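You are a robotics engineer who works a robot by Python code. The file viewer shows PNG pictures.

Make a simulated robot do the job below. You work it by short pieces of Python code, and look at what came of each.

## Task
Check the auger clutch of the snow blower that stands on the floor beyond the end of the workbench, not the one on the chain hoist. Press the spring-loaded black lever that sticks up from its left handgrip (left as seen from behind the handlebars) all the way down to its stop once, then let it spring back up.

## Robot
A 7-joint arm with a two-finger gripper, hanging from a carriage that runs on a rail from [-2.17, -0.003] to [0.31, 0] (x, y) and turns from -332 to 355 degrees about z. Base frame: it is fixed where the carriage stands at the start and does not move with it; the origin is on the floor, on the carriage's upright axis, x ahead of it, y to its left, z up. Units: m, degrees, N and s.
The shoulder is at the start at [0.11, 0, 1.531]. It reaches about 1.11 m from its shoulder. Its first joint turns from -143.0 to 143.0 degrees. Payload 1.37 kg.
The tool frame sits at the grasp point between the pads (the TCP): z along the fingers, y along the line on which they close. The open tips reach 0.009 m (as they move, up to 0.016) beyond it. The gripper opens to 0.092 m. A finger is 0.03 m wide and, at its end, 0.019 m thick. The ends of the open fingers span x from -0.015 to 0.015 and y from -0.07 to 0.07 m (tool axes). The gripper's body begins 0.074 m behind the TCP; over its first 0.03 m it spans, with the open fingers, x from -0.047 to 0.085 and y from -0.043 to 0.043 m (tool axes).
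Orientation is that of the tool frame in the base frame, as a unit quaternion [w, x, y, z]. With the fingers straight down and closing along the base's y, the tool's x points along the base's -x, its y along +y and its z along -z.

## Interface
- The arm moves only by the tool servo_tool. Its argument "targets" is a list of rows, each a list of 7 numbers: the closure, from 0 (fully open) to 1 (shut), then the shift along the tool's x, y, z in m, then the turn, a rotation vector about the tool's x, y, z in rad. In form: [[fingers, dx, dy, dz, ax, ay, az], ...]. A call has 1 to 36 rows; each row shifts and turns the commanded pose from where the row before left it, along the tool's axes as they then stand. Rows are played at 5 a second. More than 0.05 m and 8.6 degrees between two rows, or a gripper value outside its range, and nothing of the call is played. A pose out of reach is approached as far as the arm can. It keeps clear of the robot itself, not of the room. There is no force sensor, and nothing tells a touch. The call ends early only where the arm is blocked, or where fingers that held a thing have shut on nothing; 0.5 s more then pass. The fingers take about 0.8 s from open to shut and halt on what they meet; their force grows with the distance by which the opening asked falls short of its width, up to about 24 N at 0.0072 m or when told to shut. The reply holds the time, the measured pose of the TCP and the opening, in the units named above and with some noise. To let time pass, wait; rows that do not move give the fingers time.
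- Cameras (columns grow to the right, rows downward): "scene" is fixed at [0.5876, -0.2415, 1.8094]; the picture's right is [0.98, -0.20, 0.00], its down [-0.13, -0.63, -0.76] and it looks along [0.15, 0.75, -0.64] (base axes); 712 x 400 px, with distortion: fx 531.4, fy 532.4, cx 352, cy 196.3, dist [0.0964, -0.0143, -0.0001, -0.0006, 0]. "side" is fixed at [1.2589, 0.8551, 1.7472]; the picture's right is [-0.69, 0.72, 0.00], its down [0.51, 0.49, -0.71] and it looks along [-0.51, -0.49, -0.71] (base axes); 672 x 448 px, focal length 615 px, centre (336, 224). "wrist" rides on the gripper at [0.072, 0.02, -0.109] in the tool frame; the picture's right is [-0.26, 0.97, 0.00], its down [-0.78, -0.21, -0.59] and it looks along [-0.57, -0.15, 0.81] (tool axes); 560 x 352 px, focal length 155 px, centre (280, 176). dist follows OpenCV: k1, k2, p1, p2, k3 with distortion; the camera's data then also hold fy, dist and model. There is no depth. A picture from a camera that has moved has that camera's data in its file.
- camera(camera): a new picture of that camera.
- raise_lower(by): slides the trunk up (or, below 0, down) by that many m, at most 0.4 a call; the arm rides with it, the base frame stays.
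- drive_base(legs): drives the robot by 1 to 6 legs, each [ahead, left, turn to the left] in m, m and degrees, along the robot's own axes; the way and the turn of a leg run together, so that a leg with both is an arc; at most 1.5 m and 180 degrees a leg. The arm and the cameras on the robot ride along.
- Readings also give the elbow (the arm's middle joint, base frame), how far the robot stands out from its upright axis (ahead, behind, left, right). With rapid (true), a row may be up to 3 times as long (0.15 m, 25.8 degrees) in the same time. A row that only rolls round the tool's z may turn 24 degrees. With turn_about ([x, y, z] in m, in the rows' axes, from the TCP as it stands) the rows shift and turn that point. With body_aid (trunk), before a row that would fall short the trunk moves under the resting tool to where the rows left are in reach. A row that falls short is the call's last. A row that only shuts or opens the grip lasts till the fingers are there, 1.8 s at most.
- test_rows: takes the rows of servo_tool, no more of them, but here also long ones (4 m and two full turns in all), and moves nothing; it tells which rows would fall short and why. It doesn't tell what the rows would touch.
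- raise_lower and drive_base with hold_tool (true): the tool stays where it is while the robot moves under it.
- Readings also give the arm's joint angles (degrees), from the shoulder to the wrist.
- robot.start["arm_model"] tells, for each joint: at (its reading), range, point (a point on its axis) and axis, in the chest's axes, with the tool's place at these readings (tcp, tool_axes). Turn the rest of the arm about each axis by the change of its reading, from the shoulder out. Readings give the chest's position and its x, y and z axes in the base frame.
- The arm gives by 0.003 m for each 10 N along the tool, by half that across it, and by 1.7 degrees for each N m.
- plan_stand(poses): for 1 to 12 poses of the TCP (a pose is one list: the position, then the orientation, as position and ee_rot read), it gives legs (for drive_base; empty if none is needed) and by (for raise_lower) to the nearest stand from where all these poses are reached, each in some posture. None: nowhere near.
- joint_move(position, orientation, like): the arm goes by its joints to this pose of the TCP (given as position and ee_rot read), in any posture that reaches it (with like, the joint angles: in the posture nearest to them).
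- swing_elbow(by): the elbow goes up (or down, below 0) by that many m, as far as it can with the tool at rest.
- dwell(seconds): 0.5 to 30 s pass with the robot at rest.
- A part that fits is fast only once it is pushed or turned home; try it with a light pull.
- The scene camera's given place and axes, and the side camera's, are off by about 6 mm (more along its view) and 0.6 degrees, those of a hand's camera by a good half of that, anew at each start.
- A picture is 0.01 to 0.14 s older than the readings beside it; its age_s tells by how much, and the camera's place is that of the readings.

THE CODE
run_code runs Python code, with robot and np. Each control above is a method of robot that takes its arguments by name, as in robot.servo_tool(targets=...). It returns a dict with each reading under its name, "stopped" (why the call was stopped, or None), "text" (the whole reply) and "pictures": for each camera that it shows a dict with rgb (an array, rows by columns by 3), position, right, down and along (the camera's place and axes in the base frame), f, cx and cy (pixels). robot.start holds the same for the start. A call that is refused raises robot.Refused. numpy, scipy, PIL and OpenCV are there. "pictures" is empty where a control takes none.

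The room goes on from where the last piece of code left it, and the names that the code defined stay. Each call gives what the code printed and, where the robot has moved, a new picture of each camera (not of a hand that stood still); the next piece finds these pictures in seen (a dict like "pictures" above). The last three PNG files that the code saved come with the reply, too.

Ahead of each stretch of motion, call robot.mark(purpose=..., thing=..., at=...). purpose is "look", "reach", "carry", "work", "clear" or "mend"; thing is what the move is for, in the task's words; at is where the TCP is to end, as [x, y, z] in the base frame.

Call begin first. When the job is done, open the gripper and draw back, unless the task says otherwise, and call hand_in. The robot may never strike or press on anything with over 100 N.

Request:
begin()

```text
The code runs in /workdir/runs/start0.
time_s: 0.0
position: [0.262, 0.5296, 0.9996]
ee_rot: [0.0, 0.0, 1.0, 0.0]
finger_gap: 0.0916
joint angles: [-41.5, 10.7, -35.8, 19.7, -65.7, -39.3, 53.3]
elbow: [0.1311, 0.35, 1.2188]
trunk travel left (down, up): [-0.363, 0.218]
robot x, y, heading: [0.0004, -0.0024, 0.1]
stands out: [0.352, 0.14, 0.6, 0.109]
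chest position: [0.0004, -0.0003, 1.4451]
chest axes: [[1.0, 0.0, 0.0], [0.0, 1.0, 0.0], [0.0, 0.0, 1.0]]
at 0 s; pictures: scene, wrist, side
```

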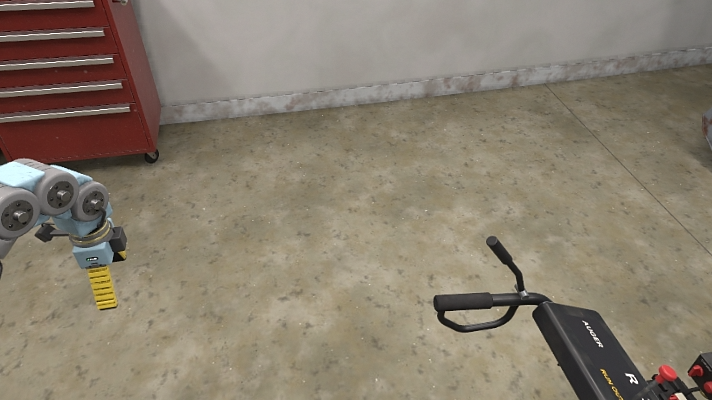

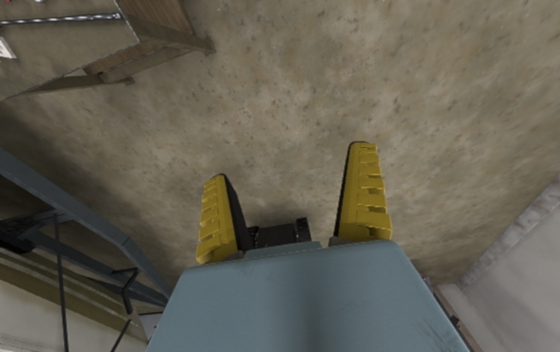

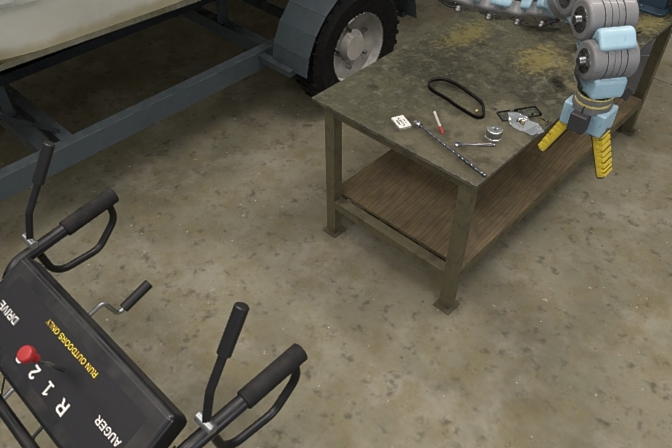

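```python
from PIL import Image
import cv2, json
S=robot.start
print(S.keys())
for k,v in S.items():
    if k!='pictures': print(k,v)
P=S['pictures']
for k,v in P.items():
    print(k,{a:b for a,b in v.items() if a!='rgb'})
def crop(p,box,s,name):
    im=Image.fromarray(p['rgb']).crop(box)
    im=im.resize((im.width*s,im.height*s),Image.BICUBIC); im.save(name)
crop(P['scene'],(420,220,600,350),6,'a.png')
crop(P['side'],(170,285,330,448),6,'b.png')
crop(P['side'],(0,130,170,320),5,'c.png')
```

```text
dict_keys(['stopped', 'text', 'time_s', 'position', 'ee_rot', 'finger_gap', 'joint angles', 'elbow', 'trunk travel left (down, up)', 'robot x, y, heading', 'stands out', 'chest position', 'chest axes', 'pictures', 'arm_model'])
stopped None
text time_s: 0.0
position: [0.262, 0.5296, 0.9996]
ee_rot: [0.0, 0.0, 1.0, 0.0]
finger_gap: 0.0916
joint angles: [-41.5, 10.7, -35.8, 19.7, -65.7, -39.3, 53.3]
elbow: [0.1311, 0.35, 1.2188]
trunk travel left (down, up): [-0.363, 0.218]
robot x, y, heading: [0.0004, -0.0024, 0.1]
stands out: [0.352, 0.14, 0.6, 0.109]
chest position: [0.0004, -0.0003, 1.4451]
chest axes: [[1.0, 0.0, 0.0], [0.0, 1.0, 0.0], [0.0, 0.0, 1.0]]
time_s 0.0
position [0.262, 0.5296, 0.9996]
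ee_rot [0.0, 0.0, 1.0, 0.0]
finger_gap 0.0916
joint angles [-41.5, 10.7, -35.8, 19.7, -65.7, -39.3, 53.3]
elbow [0.1311, 0.35, 1.2188]
trunk travel left (down, up) [-0.363, 0.218]
robot x, y, heading [0.0004, -0.0024, 0.1]
stands out [0.352, 0.14, 0.6, 0.109]
chest position [0.0004, -0.0003, 1.4451]
chest axes [[1.0, 0.0, 0.0], [0.0, 1.0, 0.0], [0.0, 0.0, 1.0]]
arm_model {'at': [-41.47, 10.7, -35.84, 19.74, -65.69, -39.34, 53.34], 'range': [[-141.0, 141.0], [-24.0, 37.0], [-36.0, 36.0], [-17.0, 37.0], [-164.0, 164.0], [-39.0, 39.0], [-172.0, 172.0]], 'point': [[0.11, 0.0, 0.085], [0.1381, 0.0249, -0.1305], [0.1608, 0.0982, -0.235], [0.1294, 0.349, -0.2272], [0.1653, 0.3973, -0.1951], [0.2631, 0.5288, -0.2325], [0.2631, 0.5288, -0.2925]], 'axis': [[0.0, 0.0, -1.0], [1.9867, -2.2479, 0.0], [-1.2695, -1.122, -1.0628], [2.3447, 0.3941, -3.2167], [0.5266, 0.708, 0.4706], [2.4074, -1.7901, -0.0003], [0.0003, 0.0006, -1.0]], 'slides': [False, False, False, False, False, False, False], 'tcp': [0.2632, 0.5289, -0.4455], 'tool_axes': [[-1.0, -0.0004, -0.0003], [-0.0004, 1.0, 0.0006], [0.0003, 0.0006, -1.0]]}
scene {'position': array([ 0.5876, -0.2415,  1.8094]), 'right': array([ 0.9805, -0.1963,  0.    ]), 'down': array([-0.1265, -0.6319, -0.7647]), 'along': array([ 0.1501,  0.7498, -0.6444]), 'f': 531.4, 'cx': 352.0, 'cy': 196.3, 'fy': 532.4, 'dist': array([ 0.0964, -0.0143, -0.0001, -0.0006,  0.    ]), 'model': 'radial', 'age_s': 0.033}
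wrist {'position': array([0.1904, 0.5494, 1.1098]), 'right': array([0.263 , 0.9648, 0.0015]), 'down': array([ 0.7796, -0.2135,  0.5889]), 'along': array([ 0.5685, -0.1537, -0.8082]), 'f': 155.1, 'cx': 280.0, 'cy': 176.0, 'age_s': 0.043}
side {'position': array([1.2589, 0.8551, 1.7472]), 'right': array([-0.693 ,  0.7209,  0.    ]), 'down': array([ 0.5086,  0.4889, -0.7088]), 'along': array([-0.511 , -0.4912, -0.7054]), 'f': 615.4, 'cx': 336.0, 'cy': 224.0, 'age_s': 0.019}
at 0 s; pictures: a.png, b.png, c.png
```

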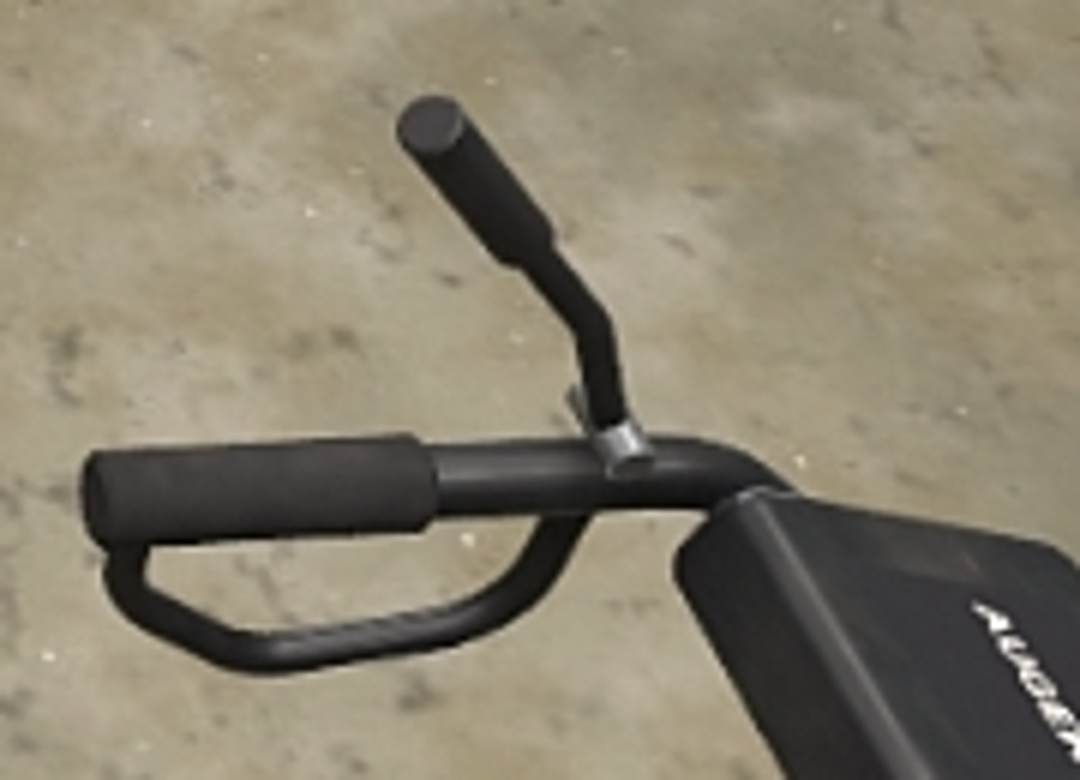

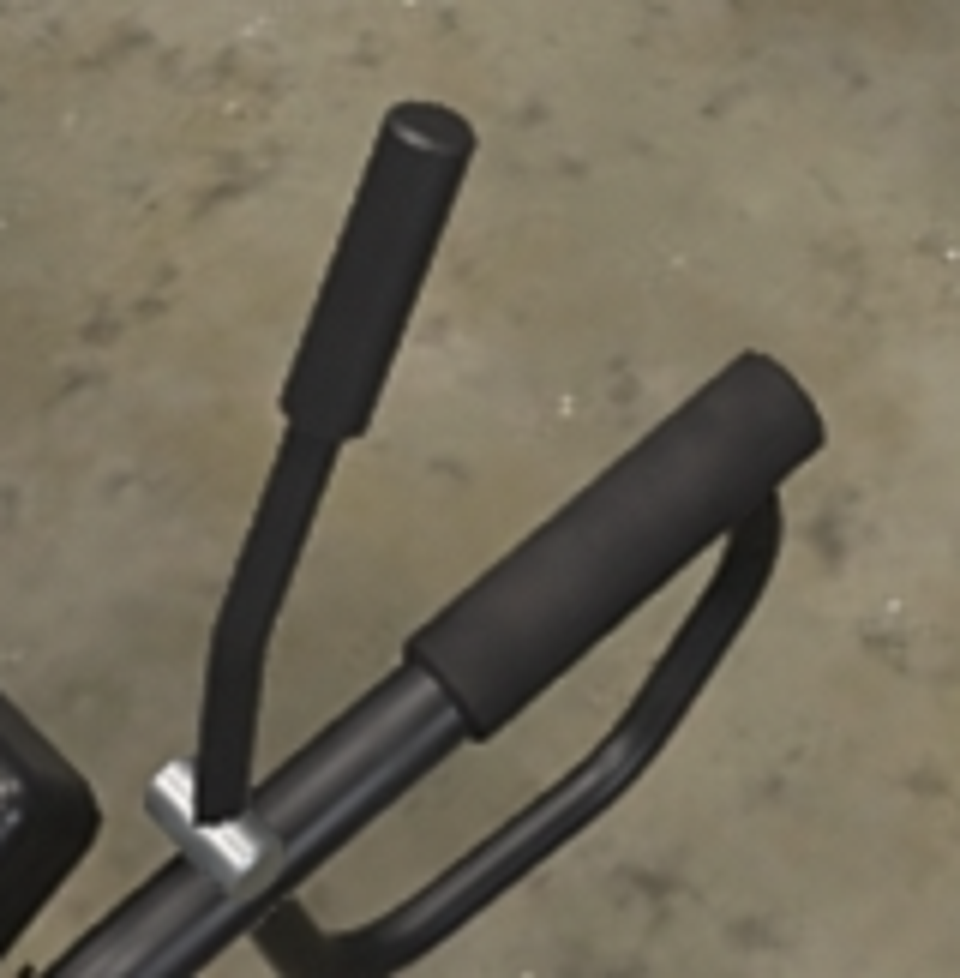

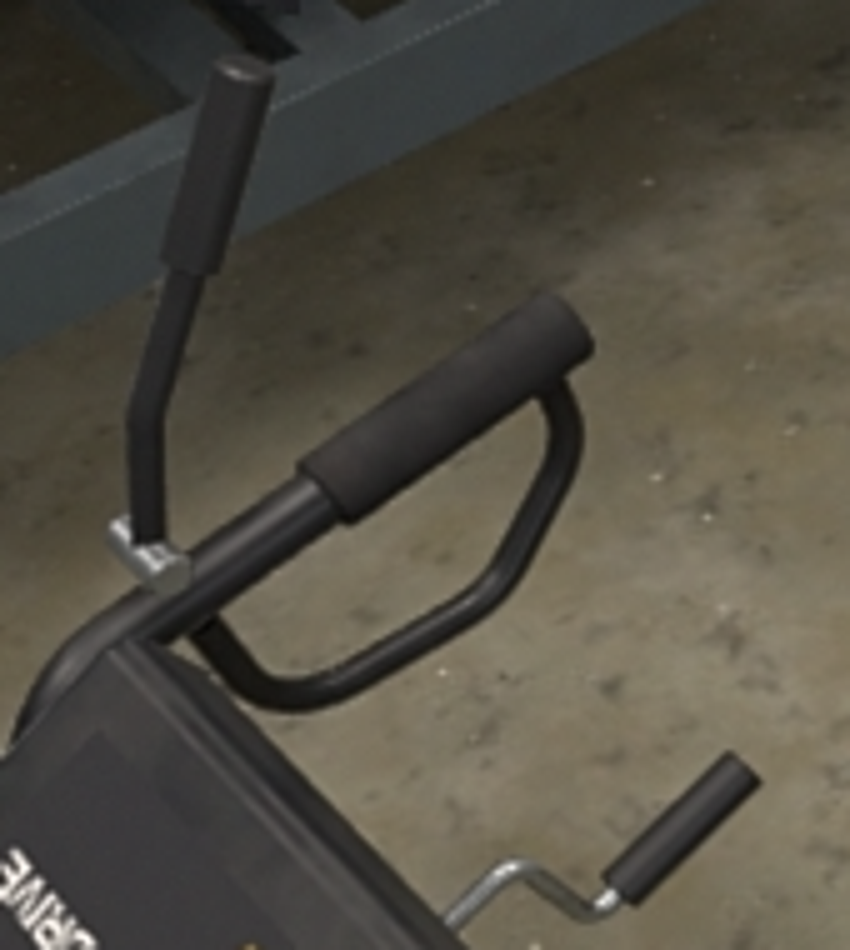

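```python
def ray(p,u,v):
    if 'dist' in p:
        K=np.array([[p['f'],0,p['cx']],[0,p['fy'],p['cy']],[0,0,1]])
        x,y=cv2.undistortPoints(np.array([[[u,v]]],float),K,np.array(p['dist']))[0,0]
    else:
        x=(u-p['cx'])/p['f'];y=(v-p['cy'])/p['f']
    d=x*np.array(p['right'])+y*np.array(p['down'])+np.array(p['along'])
    return np.array(p['position']),d/np.linalg.norm(d)
def proj(p,X):
    d=np.array(X)-p['position']
    x=d@p['right']/(d@p['along']);y=d@p['down']/(d@p['along'])
    if 'dist' in p:
        k1,k2,p1,p2,k3=p['dist'];r=x*x+y*y;s=1+k1*r+k2*r*r+k3*r**3
        x,y=x*s+2*p1*x*y+p2*(r+2*x*x),y*s+p1*(r+2*y*y)+2*p2*x*y
    return np.array([x*p['f']+p['cx'],y*p.get('fy',p['f'])+p['cy']])
def tri(rs):
    A=sum(np.eye(3)-np.outer(d,d) for o,d in rs);b=sum((np.eye(3)-np.outer(d,d))@o for o,d in rs)
    X=np.linalg.solve(A,b)
    return X,[np.linalg.norm(np.cross(X-o,d)) for o,d in rs]
pts={'tip':((431,124),(430,127)),'sleeve':((524,243),(322,415)),'bend':((592,325),(238,640)),'pivot':((609,432),(212,826)),'gend':((97,497),(783,399)),'gfront':((423,483),(449,690))}
X={}
np.set_printoptions(precision=4,suppress=True)
for k,(a,b) in pts.items():
    X[k],e=tri([ray(P['scene'],420+a[0]/6-.5,220+a[1]/6-.5),ray(P['side'],170+b[0]/6-.5,285+b[1]/6-.5)])
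    print(k,X[k],np.round(e,4))
for k in X: print(k,X[k]-X['pivot'],np.linalg.norm(X[k]-X['pivot']))
crop(P['scene'],(20,190,160,330),6,'a.png')
crop(P['side'],(510,60,650,200),6,'b.png')
crop(P['wrist'],(0,0,560,352),2,'c.png')
for c in ['scene','side']:
    for s in (-1,1): print(c,s,proj(P[c],np.array(S['position'])+[0,s*0.055,-0.009]))
```

```text
tip [0.9856 0.4146 1.0937] [0.0023 0.0023]
sleeve [1.029  0.4162 1.0291] [0.0031 0.0031]
bend [1.0645 0.4191 0.9781] [0.0032 0.0032]
pivot [1.084  0.4199 0.9169] [0.0031 0.0031]
gend [0.9011 0.4298 0.9109] [0.0012 0.0012]
gfront [1.0176 0.4239 0.9   ] [0.0047 0.0047]
tip [-0.0984 -0.0052  0.1769] 0.2024488670972963
sleeve [-0.0551 -0.0037  0.1122] 0.12504120895858026
bend [-0.0195 -0.0008  0.0613] 0.06430997656932277
pivot [0. 0. 0.] 0.0
gend [-0.1829  0.01   -0.006 ] 0.18328111028654107
gfront [-0.0664  0.0041 -0.0169] 0.06864283934523843
scene -1 [105.6504 311.5567]
scene 1 [114.3004 268.1519]
side -1 [544.4062 145.5646]
side 1 [595.479  170.1036]
at 0 s; pictures: a.png, b.png, c.png
```

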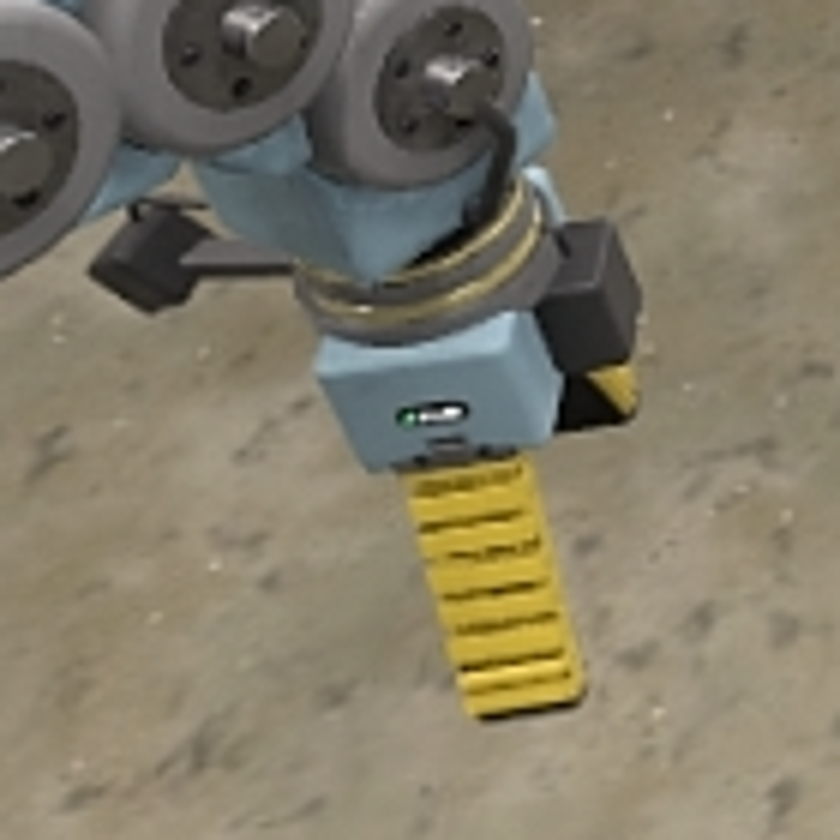

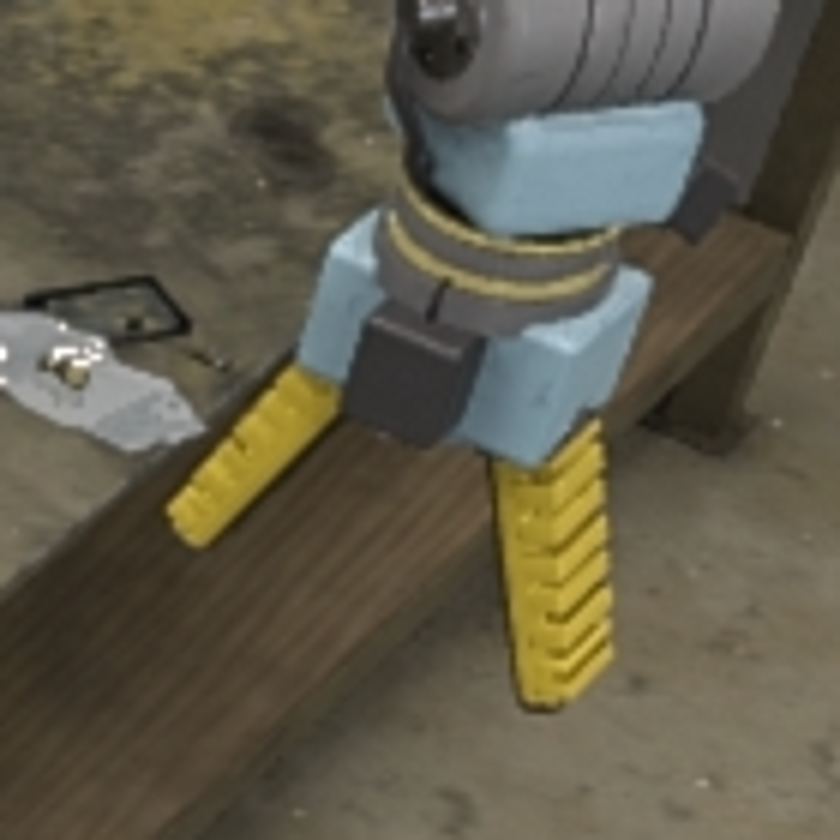

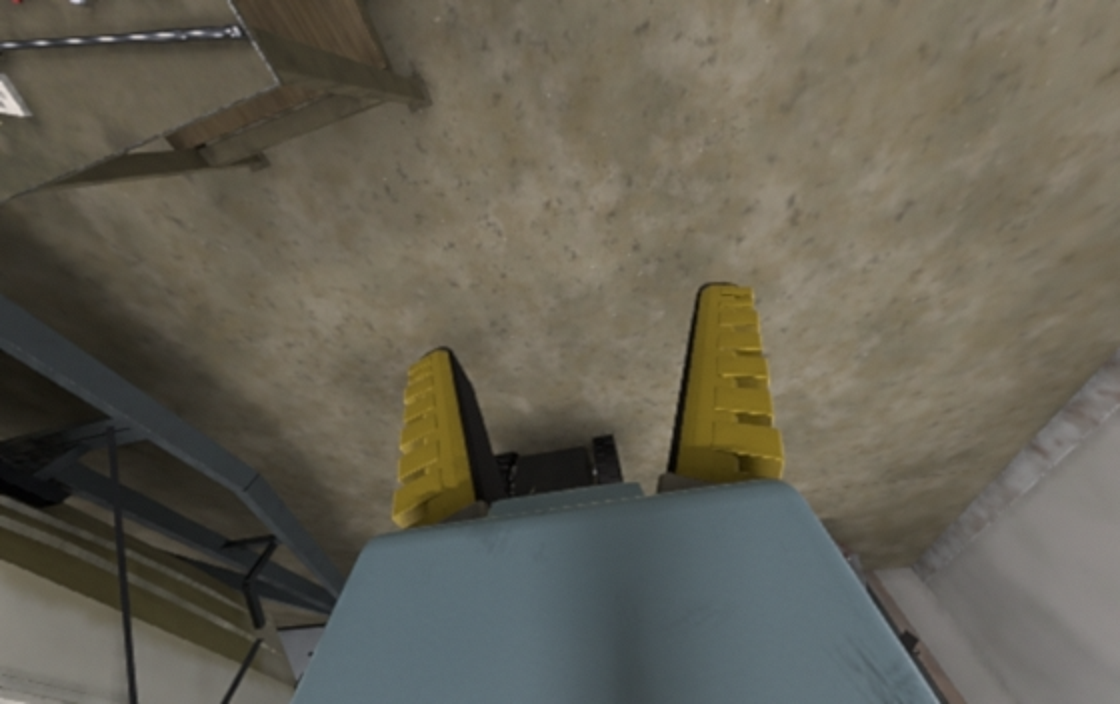

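```python
def atz(p,u,v,z):
    o,d=ray(p,u,v);return o+d*(z-o[2])/d[2]
for k,(x,y) in {'pivot':(148,553),'tip':(243,70),'gend':(567,322),'gfront':(328,492)}.items():
    R=atz(P['side'],x/5-.5,130+y/5-.5,X[k][2]);d=X[k]-R
    print(k,R,d,np.degrees(np.arctan2(-d[0],d[1])))
q=[0,0,1,0]
poses=[[1.0,0.42,1.15]+q,[1.045,0.417,1.09]+q,[0.97,0.42,1.03]+q,[0.925,0.42,0.95]+q]
print(robot.plan_stand(poses=poses))
for p in poses: print(robot.plan_stand(poses=[p])['text'])
```

```text
pivot [ 1.0845 -0.106   0.9169] [-0.0004  0.5258  0.    ] 0.04797454088258269
tip [ 0.9887 -0.0967  1.0937] [-0.0031  0.5113  0.    ] 0.34353333460122554
gend [ 0.904  -0.113   0.9109] [-0.0029  0.5429  0.    ] 0.30493527496579187
gfront [ 1.017  -0.1062  0.9   ] [ 0.0006  0.5301 -0.    ] -0.06924115127800665
{'stopped': None, 'text': 'legs: None\nby: None', 'legs': None, 'by': None, 'pictures': {}}
legs: [[0.307, 0.0005, 0.0]]
by: -0.1
legs: None
by: None
legs: [[0.307, 0.0005, 0.0]]
by: -0.1
legs: [[0.307, 0.0005, 0.0]]
by: -0.1
at 0 s; pictures: scene, wrist, side
```

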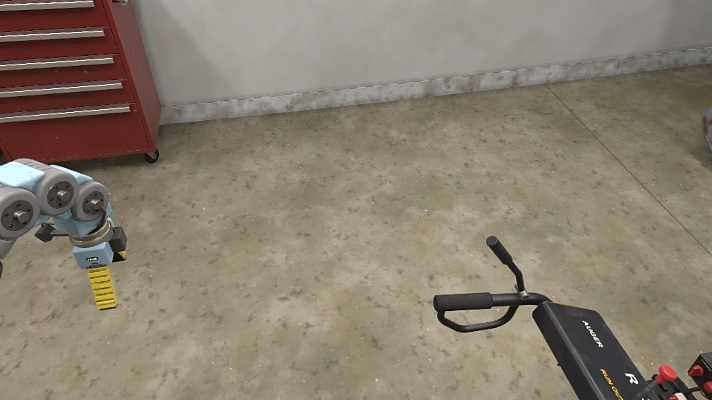

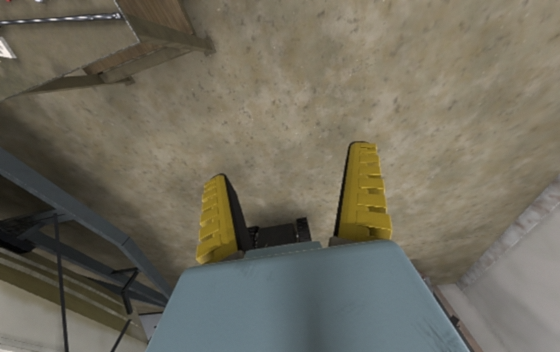

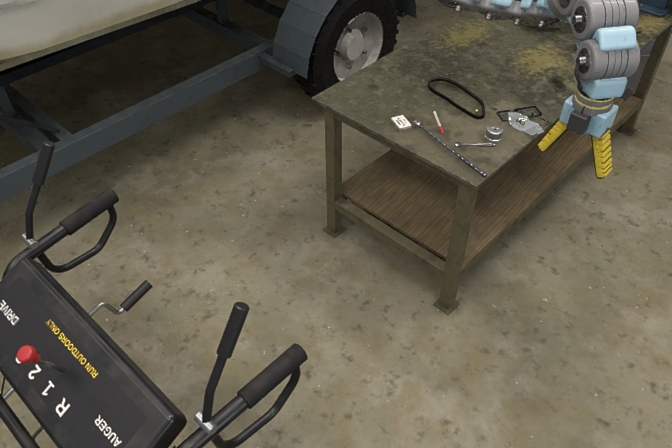

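```python
from scipy.spatial.transform import Rotation as Rot
from scipy.optimize import least_squares
M=S['arm_model'];q0=np.array(M['at']);rng=np.array(M['range']);pt=np.array(M['point']);ax=np.array(M['axis'])
T0=np.array(M['tool_axes']).T
def fk(q,allp=False):
    R=np.eye(3);t=np.zeros(3);ps=[]
    for i in range(7):
        ps.append(R@pt[i]+t)
        Ri=Rot.from_rotvec(ax[i]*np.radians(q[i]-q0[i])).as_matrix()
        t=t+R@(pt[i]-Ri@pt[i]);R=R@Ri
    p=R@np.array(M['tcp'])+t
    return (p,R@T0,np.array(ps+[p])) if allp else (p,R@T0)
def Rz(a):return Rot.from_euler('z',a,degrees=True).as_matrix()
def Ry(a):return Rot.from_euler('y',a,degrees=True).as_matrix()
def Rx(a):return Rot.from_euler('x',a,degrees=True).as_matrix()
DOWN=np.diag([-1.,1,-1])
mid=rng.mean(1);half=(rng[:,1]-rng[:,0])/2
def ik(p,R,st,qi,w=1e-3):
    c=np.array([st[0],0,st[2]]);pl=Rz(-st[1])@(np.array(p)-c);Rl=Rz(-st[1])@R
    def f(q):
        a,b=fk(q);return np.r_[a-pl,0.3*Rot.from_matrix(b@Rl.T).as_rotvec(),w*((q-mid)/half)**3]
    r=least_squares(f,np.clip(qi,rng[:,0]+.01,rng[:,1]-.01),bounds=(rng[:,0],rng[:,1]))
    return r.x,np.linalg.norm(r.fun[:6])
print(np.linalg.norm(ax,axis=1))
for hd in (0,25):
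  for z in (1.445,1.345):
    for lean in (0,10,20,30):
        out=[];qi=q0+[40,0,0,0,0,0,0]
        print('hd',hd,'z',z,'lean',lean)
        for p in poses:
            qi,e=ik(p[:3],Ry(-lean)@DOWN,(0.307,hd,z),qi);print('   ',qi.round(0),round(e,4))
```

```text
[1. 3. 2. 4. 1. 3. 1.]
hd 0 z 1.445 lean 0
    [-23.  25.  -7.  12.  -5. -38.  34.] 0.0724
    [-21.  23.  -7.  12.  -6. -36.  32.] 0.1001
    [-24.  21.  -7.  12.  -7. -36.  35.] 0.0548
    [-27.  18.  -7.  12.  -8. -34.  37.] 0.0381
hd 0 z 1.445 lean 10
    [-25.  25.  -8.  12. -11. -36.  34.] 0.0486
    [-23.  23.  -8.  12. -12. -33.  32.] 0.0762
    [-27.  21.  -8.  12. -14. -33.  36.] 0.0323
    [-30.  18.  -8.  12. -15. -31.  39.] 0.0171
hd 0 z 1.445 lean 20
    [-27.  24.  -8.  12. -19. -34.  35.] 0.0261
    [-25.  22.  -8.  12. -18. -31.  34.] 0.0539
    [-30.  21.  -8.  12. -21. -31.  39.] 0.0119
    [-33.  19.  -8.  10. -23. -28.  45.] 0.0
hd 0 z 1.445 lean 30
    [-30.  24.  -9.  11. -27. -32.  38.] 0.0057
    [-27.  22.  -9.  12. -26. -29.  36.] 0.0341
    [-33.  22.  -8.   7. -29. -25.  49.] 0.0
    [-39.  21.  -6.   4. -31. -21.  59.] 0.0
hd 0 z 1.345 lean 0
    [-22.  28.  -7.  10.  -1. -39.  36.] 0.0854
    [-20.  26.  -7.  12.  -4. -38.  33.] 0.1042
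    [-24.  24.  -7.  12.  -5. -39.  36.] 0.0518
    [-27.  22.  -7.  12.  -7. -37.  38.] 0.0244
hd 0 z 1.345 lean 10
    [-24.  28.  -8.  12.  -9. -39.  34.] 0.0601
    [-22.  26.  -8.  12. -10. -36.  32.] 0.0796
    [-27.  24.  -8.  12. -12. -37.  36.] 0.0285
    [-30.  22.  -8.  12. -14. -35.  39.] 0.0024
hd 0 z 1.345 lean 20
    [-27.  28.  -9.  12. -17. -37.  34.] 0.0368
    [-24.  25.  -8.  12. -17. -34.  33.] 0.0562
    [-29.  24.  -9.  12. -20. -34.  37.] 0.0068
    [-34.  25.  -6.   4. -18. -26.  48.] 0.0
hd 0 z 1.345 lean 30
    [-29.  27.  -9.  12. -25. -34.  35.] 0.0148
    [-27.  25.  -9.  12. -24. -32.  34.] 0.0344
    [-38.  27.  -4.   5. -23. -27.  45.] 0.0
    [-56.  25.   7.   4. -17. -22.  47.] 0.0
hd 25 z 1.445 lean 0
    [  6.  25.  -7.  12.  -5. -39.  31.] 0.0582
    [  8.  23.  -7.  12.  -6. -36.  28.] 0.0872
    [  4.  21.  -7.  12.  -7. -36.  31.] 0.0397
    [  2.  18.  -7.  12.  -8. -34.  33.] 0.0218
hd 25 z 1.445 lean 10
    [  4.  25.  -8.  12. -11. -37.  31.] 0.0332
    [  6.  23.  -8.  12. -11. -34.  29.] 0.0621
    [  2.  21.  -8.  12. -13. -34.  33.] 0.0158
    [ -0.  19.  -8.  11. -15. -31.  37.] 0.0
hd 25 z 1.445 lean 20
    [  1.  24.  -8.  12. -18. -35.  32.] 0.0094
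    [  4.  22.  -8.  12. -17. -32.  30.] 0.0385
    [ -1.  23.  -8.   7. -18. -28.  39.] 0.0
    [ -5.  22.  -7.   3. -20. -22.  47.] 0.0
hd 25 z 1.445 lean 30
    [ -8.  27.  -3.   6. -19. -27.  38.] 0.0
    [  1.  22.  -9.  12. -24. -29.  33.] 0.0173
    [-19.  24.   4.   4. -17. -22.  41.] 0.0
    [-28.  21.   8.   4. -14. -19.  46.] 0.0
hd 25 z 1.345 lean 0
    [  7.  29.  -7.  10.  -1. -39.  32.] 0.0725
    [  8.  26.  -7.  12.  -4. -39.  29.] 0.0915
    [  4.  24.  -7.  12.  -5. -39.  32.] 0.0368
    [  2.  22.  -7.  12.  -7. -38.  34.] 0.0079
hd 25 z 1.345 lean 10
    [  4.  28.  -8.  12.  -9. -39.  31.] 0.0452
    [  6.  26.  -8.  12. -10. -37.  29.] 0.0658
    [  2.  24.  -8.  12. -12. -37.  32.] 0.0122
    [ -0.  25.  -7.   5. -10. -29.  39.] 0.0
hd 25 z 1.345 lean 20
    [  2.  28.  -9.  12. -16. -37.  31.] 0.0205
    [  4.  26.  -8.  12. -16. -34.  29.] 0.0411
    [ -1.  27.  -7.   6. -15. -30.  38.] 0.0
    [-23.  26.   7.   3.  -8. -24.  36.] 0.0
hd 25 z 1.345 lean 30
    [ -1.  29.  -8.   9. -20. -32.  34.] 0.0
    [  2.  25.  -9.  12. -23. -32.  31.] 0.018
    [-27.  27.  10.   5. -13. -25.  34.] 0.0
    [-37.  25.  15.   3. -10. -21.  38.] 0.0
at 0 s; pictures: none, as the robot has not moved
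```

```python
def q2R(q):return Rot.from_quat([q[1],q[2],q[3],q[0]]).as_matrix()
def R2q(R):
    q=Rot.from_matrix(R).as_quat();return [float(q[3]),float(q[0]),float(q[1]),float(q[2])]
def mkrows(p,R,way):
    rows=[];p=np.array(p,float)
    for g,pn,Rn in way:
        rows.append([float(g)]+list(map(float,R.T@(np.array(pn)-p)))+list(map(float,Rot.from_matrix(R.T@Rn).as_rotvec())))
        p=np.array(pn,float);R=Rn
    return rows
def equiv(p,R,st):
    return Rz(-st[1])@(np.array(p)-[st[0],0,st[2]]),Rz(-st[1])@R
W=[[0.8,0.46,1.13],[0.98,0.42,1.145],[1.025,0.416,1.13],[1.025,0.416,1.095],[0.97,0.418,1.04],[0.92,0.42,0.96]]
for hd in (0,30):
  for dz in (0,-0.1):
    for lean in (0,10,20):
        way=[(1,)+equiv(p,Ry(-lean)@DOWN,(0.307,hd,dz)) for p in W]
        r=robot.test_rows(targets=mkrows(S['position'],q2R(S['ee_rot']),way))
        print(hd,dz,lean,r['text'])
print(r.keys())
```

```text
0 0 0 would fall short: row 1, 2, 3, 4 (row 1: joint 3, 6 at its end (1 is at the shoulder); short by 0.264 m and 0.0 degrees; another posture of the arm reaches the last pose; with body_aid the robot looks for a place from which the rows are in reach)
0 0 10 would fall short: row 1, 2 (row 1: joint 3, 6 at its end (1 is at the shoulder); short by 0.253 m and 9.0 degrees; another posture of the arm reaches the last pose; with body_aid the robot looks for a place from which the rows are in reach)
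0 0 20 every row is in reach
0 -0.1 0 would fall short: row 1, 2, 3, 4, 5, 6 (row 1: joint 3, 6 at its end (1 is at the shoulder); short by 0.329 m and 0.0 degrees; another posture of the arm reaches the last pose; with body_aid the robot looks for a place from which the rows are in reach)
0 -0.1 10 would fall short: row 1, 2, 3, 4, 5 (row 1: joint 3, 6 at its end (1 is at the shoulder); short by 0.324 m and 10.0 degrees; another posture of the arm reaches the last pose; with body_aid the robot looks for a place from which the rows are in reach)
0 -0.1 20 would fall short: row 1, 2, 3, 4 (row 1: joint 3, 6 at its end (1 is at the shoulder); short by 0.323 m and 19.0 degrees; another posture of the arm reaches the last pose; with body_aid the robot looks for a place from which the rows are in reach)
30 0 0 would fall short: row 1, 2, 3, 4, 5 (row 1: joint 3, 6 at its end (1 is at the shoulder); short by 0.548 m and 30.0 degrees; another posture of the arm reaches the last pose; with body_aid the robot looks for a place from which the rows are in reach)
30 0 10 would fall short: row 1, 2, 3 (row 1: joint 3, 6 at its end (1 is at the shoulder); short by 0.539 m and 30.0 degrees; another posture of the arm reaches the last pose; with body_aid the robot looks for a place from which the rows are in reach)
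30 0 20 would fall short: row 1 (row 1: joint 3, 6 at its end (1 is at the shoulder); short by 0.527 m and 34.0 degrees; another posture of the arm reaches the last pose; with body_aid the robot looks for a place from which the rows are in reach)
30 -0.1 0 would fall short: row 1, 2, 3, 4, 5, 6 (row 1: joint 3, 6 at its end (1 is at the shoulder); short by 0.582 m and 30.0 degrees; another posture of the arm reaches the last pose; with body_aid the robot looks for a place from which the rows are in reach)
30 -0.1 10 would fall short: row 1, 2, 3, 4, 5, 6 (row 1: joint 3, 6 at its end (1 is at the shoulder); short by 0.582 m and 31.0 degrees; another posture of the arm reaches the last pose; with body_aid the robot looks for a place from which the rows are in reach)
30 -0.1 20 would fall short: row 1, 2, 3, 4 (row 1: joint 3, 6 at its end (1 is at the shoulder); short by 0.582 m and 35.0 degrees; another posture of the arm reaches the last pose; with body_aid the robot looks for a place from which the rows are in reach)
dict_keys(['stopped', 'text', 'would fall short', 'pictures'])
at 0 s; pictures: scene, wrist, side
```

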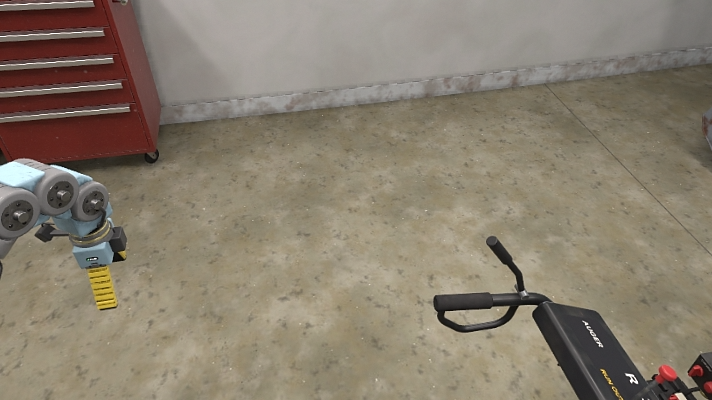

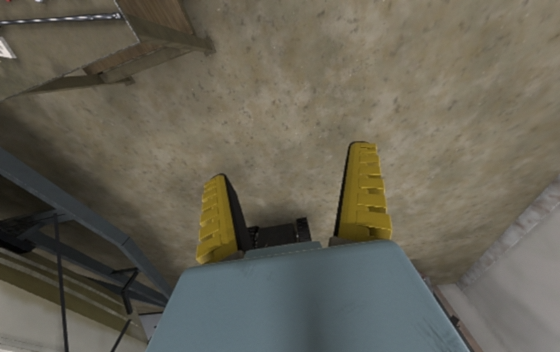

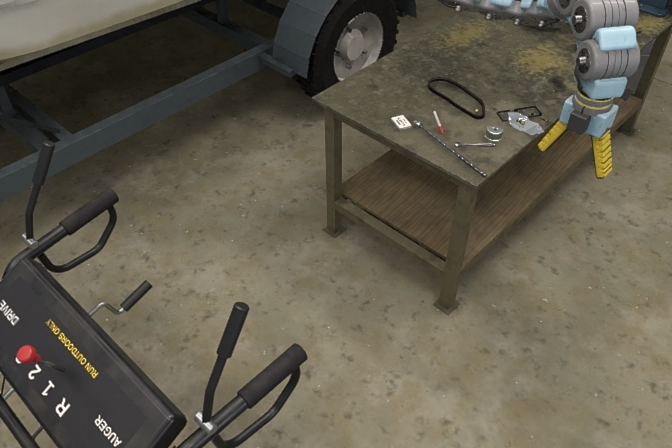

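```python
def bez(cp,n,ease=True):
    cp=np.array(cp,float);out=[]
    for i in range(1,n+1):
        t=i/n
        if ease:t=0.4*t+0.6*(3*t*t-2*t**3)
        c=cp.copy()
        while len(c)>1:c=c[:-1]*(1-t)+c[1:]*t
        out.append((t,c[0]))
    return out
for dz in (0,0.04,-0.05):
  for lean in (8,12,15,20):
    st=(0.307,0,dz)
    p0=np.array(S['position'])+[0.307,0,dz]
    way=[(t,p,Ry(-lean*min(1,t*1.5))@DOWN) for t,p in bez([p0,[0.75,0.50,1.02],[0.85,0.44,1.15],[1.015,0.416,1.145]],16)]
    way+=[(1,p,Ry(-lean)@DOWN) for p in ([1.03,0.416,1.125],[1.035,0.416,1.095],[0.97,0.418,1.04])]+[(1,[0.92,0.42,0.96],DOWN)]
    r=robot.test_rows(targets=mkrows(S['position'],q2R(S['ee_rot']),[(g,)+equiv(p,R,st) for g,p,R in way]))
    print(dz,lean,r['text'])
```

```text
0 8 would fall short: row 4, 5, 6, 7, 8, 9, 10, 11, 12, 13, 14 (row 4: joint 3, 6 at its end (1 is at the shoulder); short by 0.011 m and 0.0 degrees; another posture of the arm reaches the last pose; with body_aid the robot looks for a place from which the rows are in reach)
0 12 would fall short: row 6, 7, 8, 9, 10, 11 (row 6: joint 3, 6 at its end (1 is at the shoulder); short by 0.013 m and 0.0 degrees; another posture of the arm reaches the last pose; with body_aid the robot looks for a place from which the rows are in reach)
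0 15 every row is in reach
0 20 every row is in reach
0.04 8 every row is in reach
0.04 12 every row is in reach
0.04 15 every row is in reach
0.04 20 every row is in reach
-0.05 8 would fall short: row 2, 3, 4, 5, 6, 7, 8, 9, 10, 11, 12, 13, 14, 15, 16, 17, 18 (row 2: joint 3, 6 at its end (1 is at the shoulder); short by 0.018 m and 0.0 degrees; another posture of the arm reaches the last pose; with body_aid the robot looks for a place from which the rows are in reach)
-0.05 12 would fall short: row 2, 3, 4, 5, 6, 7, 8, 9, 10, 11, 12, 13, 14, 15, 16, 17 (row 2: joint 3, 6 at its end (1 is at the shoulder); short by 0.018 m and 0.0 degrees; another posture of the arm reaches the last pose; with body_aid the robot looks for a place from which the rows are in reach)
-0.05 15 would fall short: row 2, 3, 4, 5, 6, 7, 8, 9, 10, 11, 12, 13, 14, 15, 16 (row 2: joint 3, 6 at its end (1 is at the shoulder); short by 0.009 m and 0.0 degrees; another posture of the arm reaches the last pose; with body_aid the robot looks for a place from which the rows are in reach)
-0.05 20 would fall short: row 3, 4, 5, 6, 7, 8, 9, 11, 12 (row 3: joint 3, 6 at its end (1 is at the shoulder); short by 0.022 m and 1.0 degrees; another posture of the arm reaches the last pose; with body_aid the robot looks for a place from which the rows are in reach)
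at 0 s; pictures: scene, wrist, side
```

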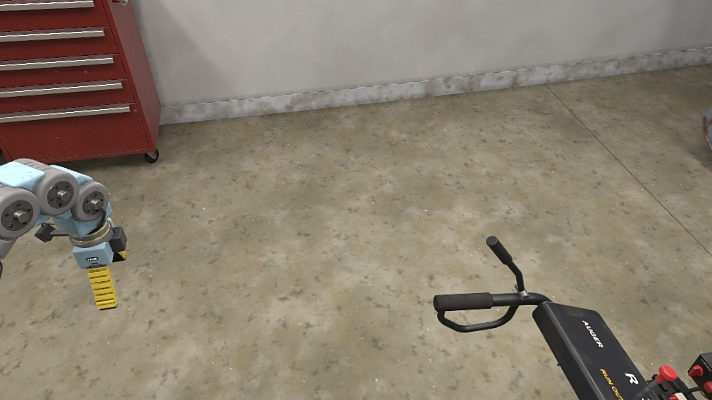

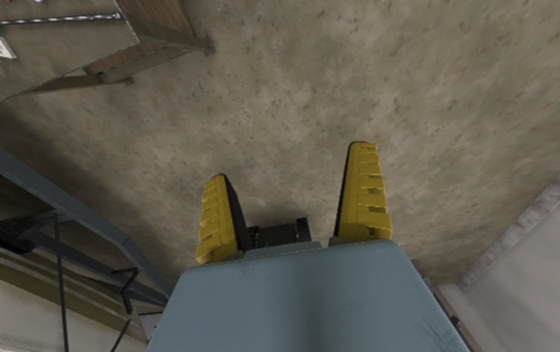

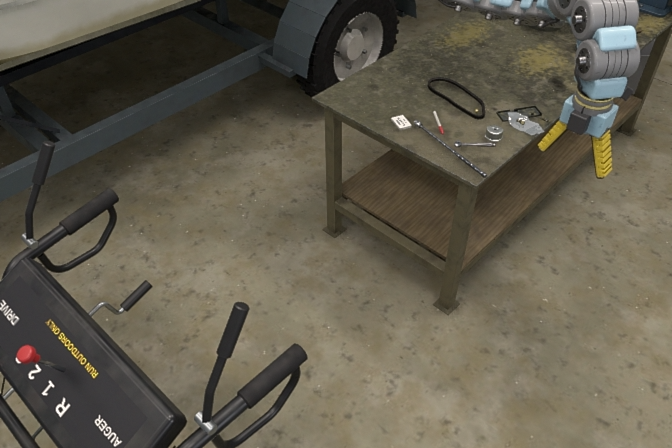

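```python
robot.mark(purpose="reach",thing="black lever on the snow blower's left handgrip",at=[1.012,0.416,1.145])
r=robot.drive_base(legs=[[0.307,0.0005,0.0]])
print(r['text'])
cur=r
for l1,l2 in ((15,15),(15,8),(18,8),(18,5),(18,0)):
    p0=np.array(cur['position'])
    way=[(min(1,t*1.4),p,Ry(-(l1*min(1,t*1.6) if t<0.7 else l1+(l2-l1)*(t-0.7)/0.3))@DOWN) for t,p in bez([p0,[0.75,0.50,1.02],[0.85,0.43,1.165],[1.012,0.416,1.145]],16)]
    way+=[(1,p,Ry(-l2)@DOWN) for p in ([1.03,0.416,1.125],[1.035,0.416,1.095],[0.97,0.418,1.04])]+[(1,[0.92,0.42,0.96],DOWN)]
    print(l1,l2,robot.test_rows(targets=mkrows(cur['position'],q2R(cur['ee_rot']),way))['text'])
```

```text
time_s: 2.2
position: [0.5692, 0.5287, 1.0009]
ee_rot: [0.0, 0.0, 1.0, 0.0]
finger_gap: 0.0919
joint angles: [-41.5, 10.7, -35.8, 19.7, -65.7, -39.3, 53.3]
elbow: [0.4369, 0.347, 1.2205]
trunk travel left (down, up): [-0.363, 0.218]
robot x, y, heading: [0.3085, 0.0033, -0.0]
stands out: [0.352, 0.14, 0.6, 0.109]
chest position: [0.3066, -0.0006, 1.446]
chest axes: [[1.0, 0.0, 0.0001], [0.0, 1.0, 0.0], [-0.0001, 0.0, 1.0]]
15 15 every row is in reach
15 8 every row is in reach
18 8 every row is in reach
18 5 every row is in reach
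18 0 would fall short: row 17, 18 (row 17: the arm can't take that pose from this posture; short by 0.019 m and 0.0 degrees; another posture of the arm reaches the last pose; with body_aid the robot looks for a place from which the rows are in reach)
at 2 s; pictures: scene, wrist, side
```

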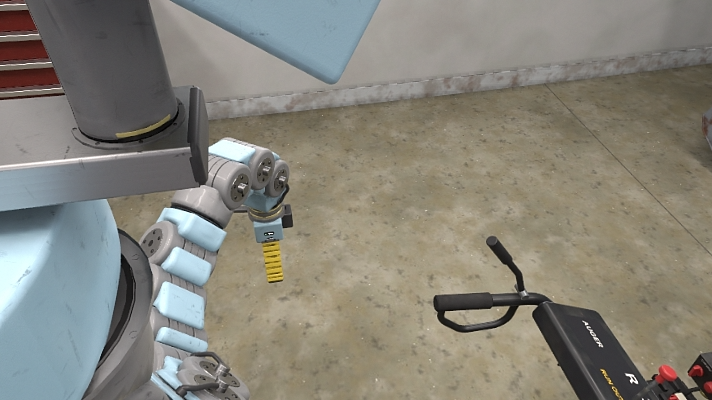

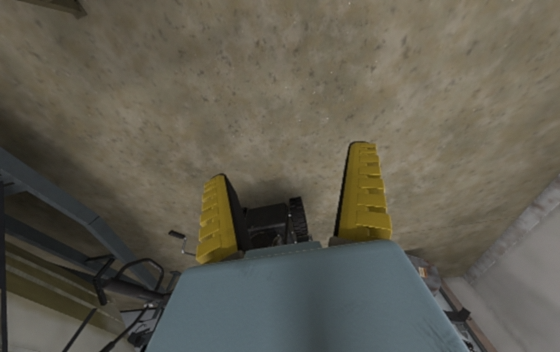

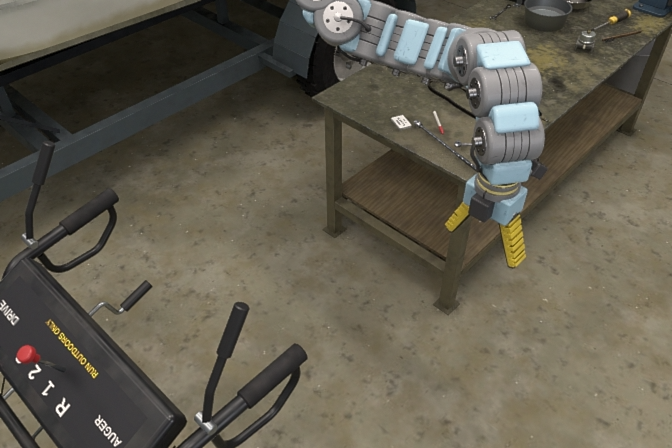

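```python
P1=dict(seen)
from PIL import ImageDraw
def over(p,box,s,name,pts=(),gam=1.0):
    a=(255*(p['rgb']/255.)**gam).astype(np.uint8)
    im=Image.fromarray(a).crop(box);im=im.resize((im.width*s,im.height*s),Image.BICUBIC);d=ImageDraw.Draw(im)
    for Xp in pts:
        u,v=(proj(p,Xp)+.5-box[:2])*s;d.ellipse([u-3,v-3,u+3,v+3],fill=(255,0,0))
    im.save(name)
c=np.array(cur['position'])
tp=[c+[sx*0.015,sy*y,z] for sx in(-1,1) for sy in (-1,1) for y,z in ((0.05,-0.009),(0.068,-0.004))]
over(P1['scene'],(235,200,315,300),10,'a.png',tp)
over(P1['side'],(435,180,545,280),10,'b.png',tp)
```

```text
at 2 s; pictures: a.png, b.png
```

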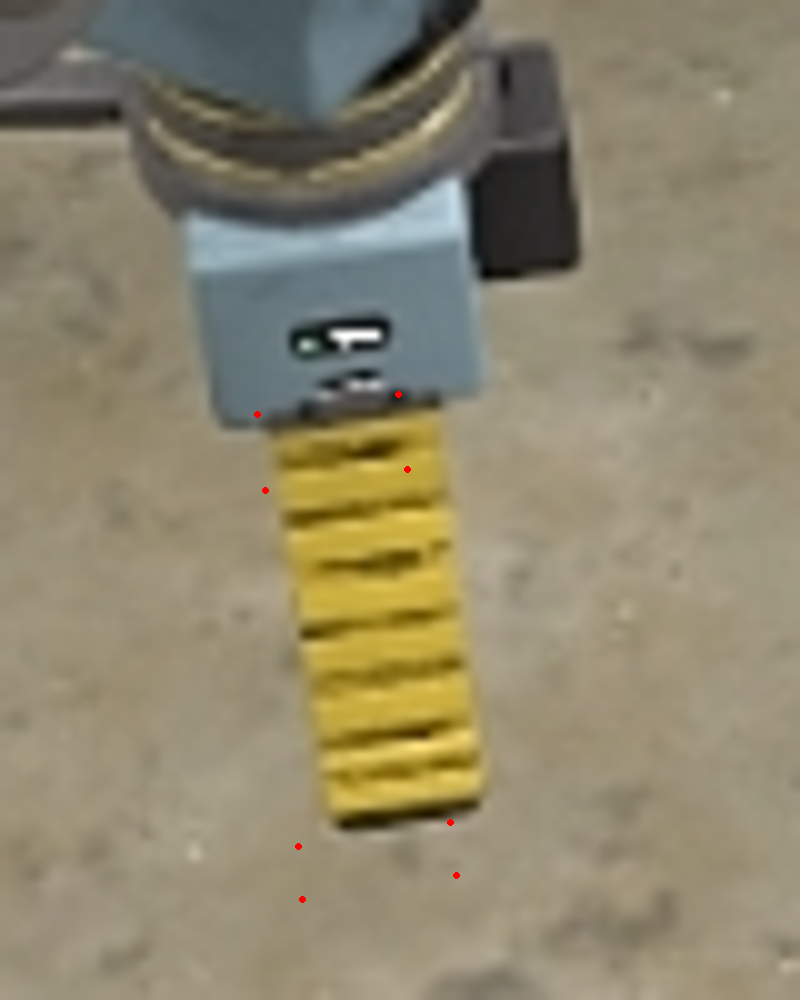

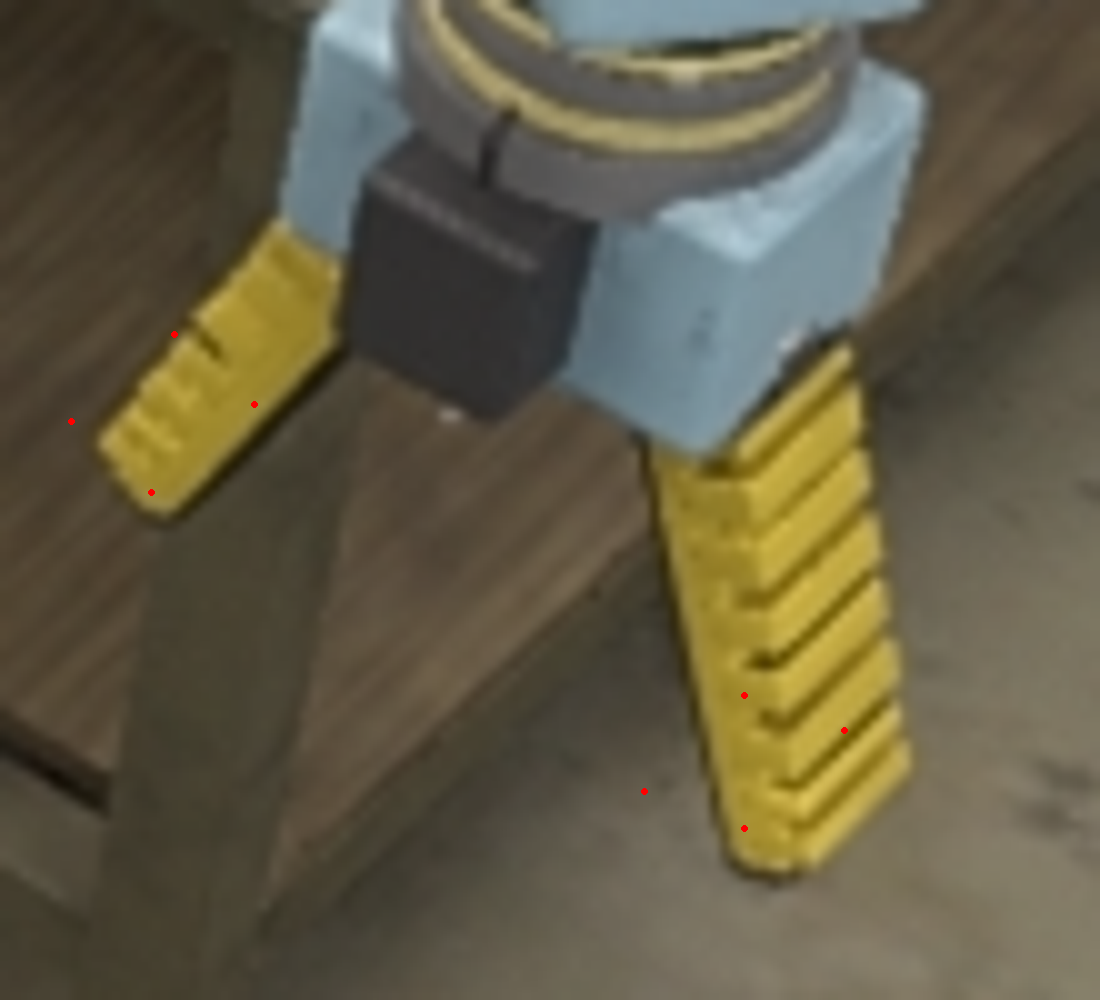

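```python
def retri(o1,o2):
    Y={}
    for k,(a,b) in pts.items():
        Y[k],e=tri([ray(P['scene'],420+a[0]/6-.5-o1[0],220+a[1]/6-.5-o1[1]),ray(P['side'],170+b[0]/6-.5-o2[0],285+b[1]/6-.5-o2[1])])
        print(k,Y[k],np.round(e,4))
    return Y
Y=retri((3,-6.5),(5,3.5))
```

```text
tip [0.9804 0.4031 1.0874] [0.0018 0.0018]
sleeve [1.024  0.4049 1.0219] [0.0015 0.0015]
bend [1.0599 0.4079 0.9702] [0.0017 0.0017]
pivot [1.0796 0.4086 0.9083] [0.0021 0.0021]
gend [0.8954 0.4176 0.9038] [0.0029 0.0029]
gfront [1.0126 0.4123 0.8917] [0.0002 0.0002]
at 2 s; pictures: none, as the robot has not moved
```

```python
p0=np.array(cur['position']);H=[1.008,0.405,1.135];l1,l2=15,8
def leanf(t): return l1*min(1,t*1.6) if t<0.7 else l1+(l2-l1)*(t-0.7)/0.3
way=[(min(1,t*1.4),p,Ry(-leanf(t))@DOWN) for t,p in bez([p0,[0.75,0.49,1.02],[0.85,0.42,1.16],H],15)]
rows=mkrows(cur['position'],q2R(cur['ee_rot']),way)
print(np.linalg.norm(np.array(rows)[:,1:4],axis=1))
t=robot.test_rows(targets=rows);print(t['text'])
if 'every row' in t['text']:
    robot.mark(purpose="reach",thing="black lever on the snow blower's left handgrip",at=H)
    cur=robot.servo_tool(targets=rows);print(cur['text'])
```

```text
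[0.0189 0.026  0.0316 0.0358 0.0389 0.0409 0.0417 0.0412 0.0397 0.0372
 0.0342 0.0307 0.0268 0.0222 0.0163]
every row is in reach
time_s: 5.7
position: [1.0084, 0.4039, 1.1317]
ee_rot: [0.071, 0.001, 0.997, -0.001]
finger_gap: 0.0
joint angles: [-2.8, 29.0, -23.1, 5.3, -8.7, -34.6, 46.3]
elbow: [0.8153, 0.2414, 1.3696]
joints allow a turn about the tool's z of: [130.0, -220.0]
trunk travel left (down, up): [-0.363, 0.218]
robot x, y, heading: [0.3062, 0.0003, -0.5]
stands out: [0.739, 0.14, 0.473, 0.1]
chest position: [0.307, -0.0005, 1.4463]
chest axes: [[1.0, 0.0, -0.0002], [0.0, 1.0, 0.0], [0.0002, 0.0, 1.0]]
at 6 s; pictures: scene, wrist, side
```

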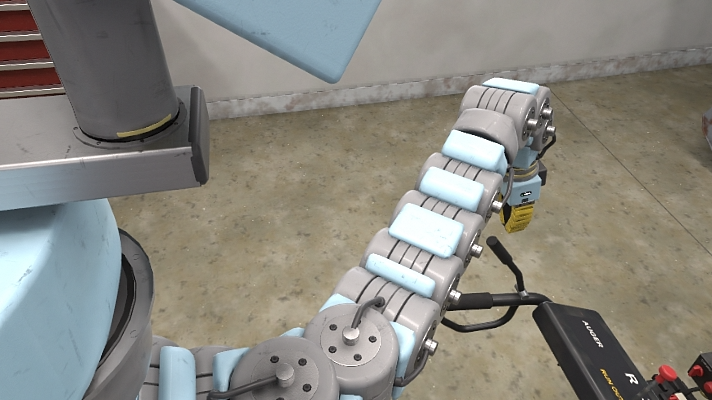

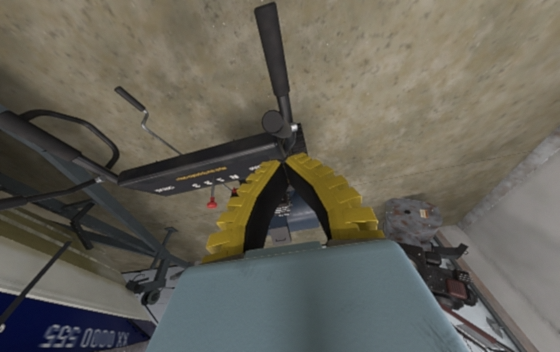

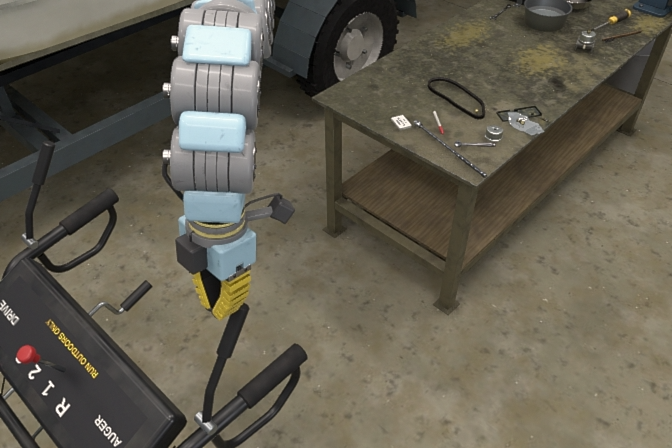

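```python
P2=dict(seen)
print({a:b for a,b in P2['wrist'].items() if a!='rgb'})
c=np.array(cur['position']);Rc=q2R(cur['ee_rot'])
tp=[c+Rc@[sx*0.015,0,0.016] for sx in(-1,1)]
over(P2['scene'],(470,180,560,310),8,'a.png',tp,0.7)
over(P2['side'],(180,265,270,365),10,'b.png',tp,0.7)
over(P2['wrist'],(225,0,345,200),6,'c.png',tp+list(Y.values()),0.6)
```

```text
{'position': array([0.9192, 0.4237, 1.2313]), 'right': array([0.2617, 0.9646, 0.0331]), 'down': array([ 0.6885, -0.2106,  0.694 ]), 'along': array([ 0.6764, -0.1588, -0.7192]), 'f': 155.1, 'cx': 280.0, 'cy': 176.0, 'age_s': 0.02}
at 6 s; pictures: a.png, b.png, c.png
```

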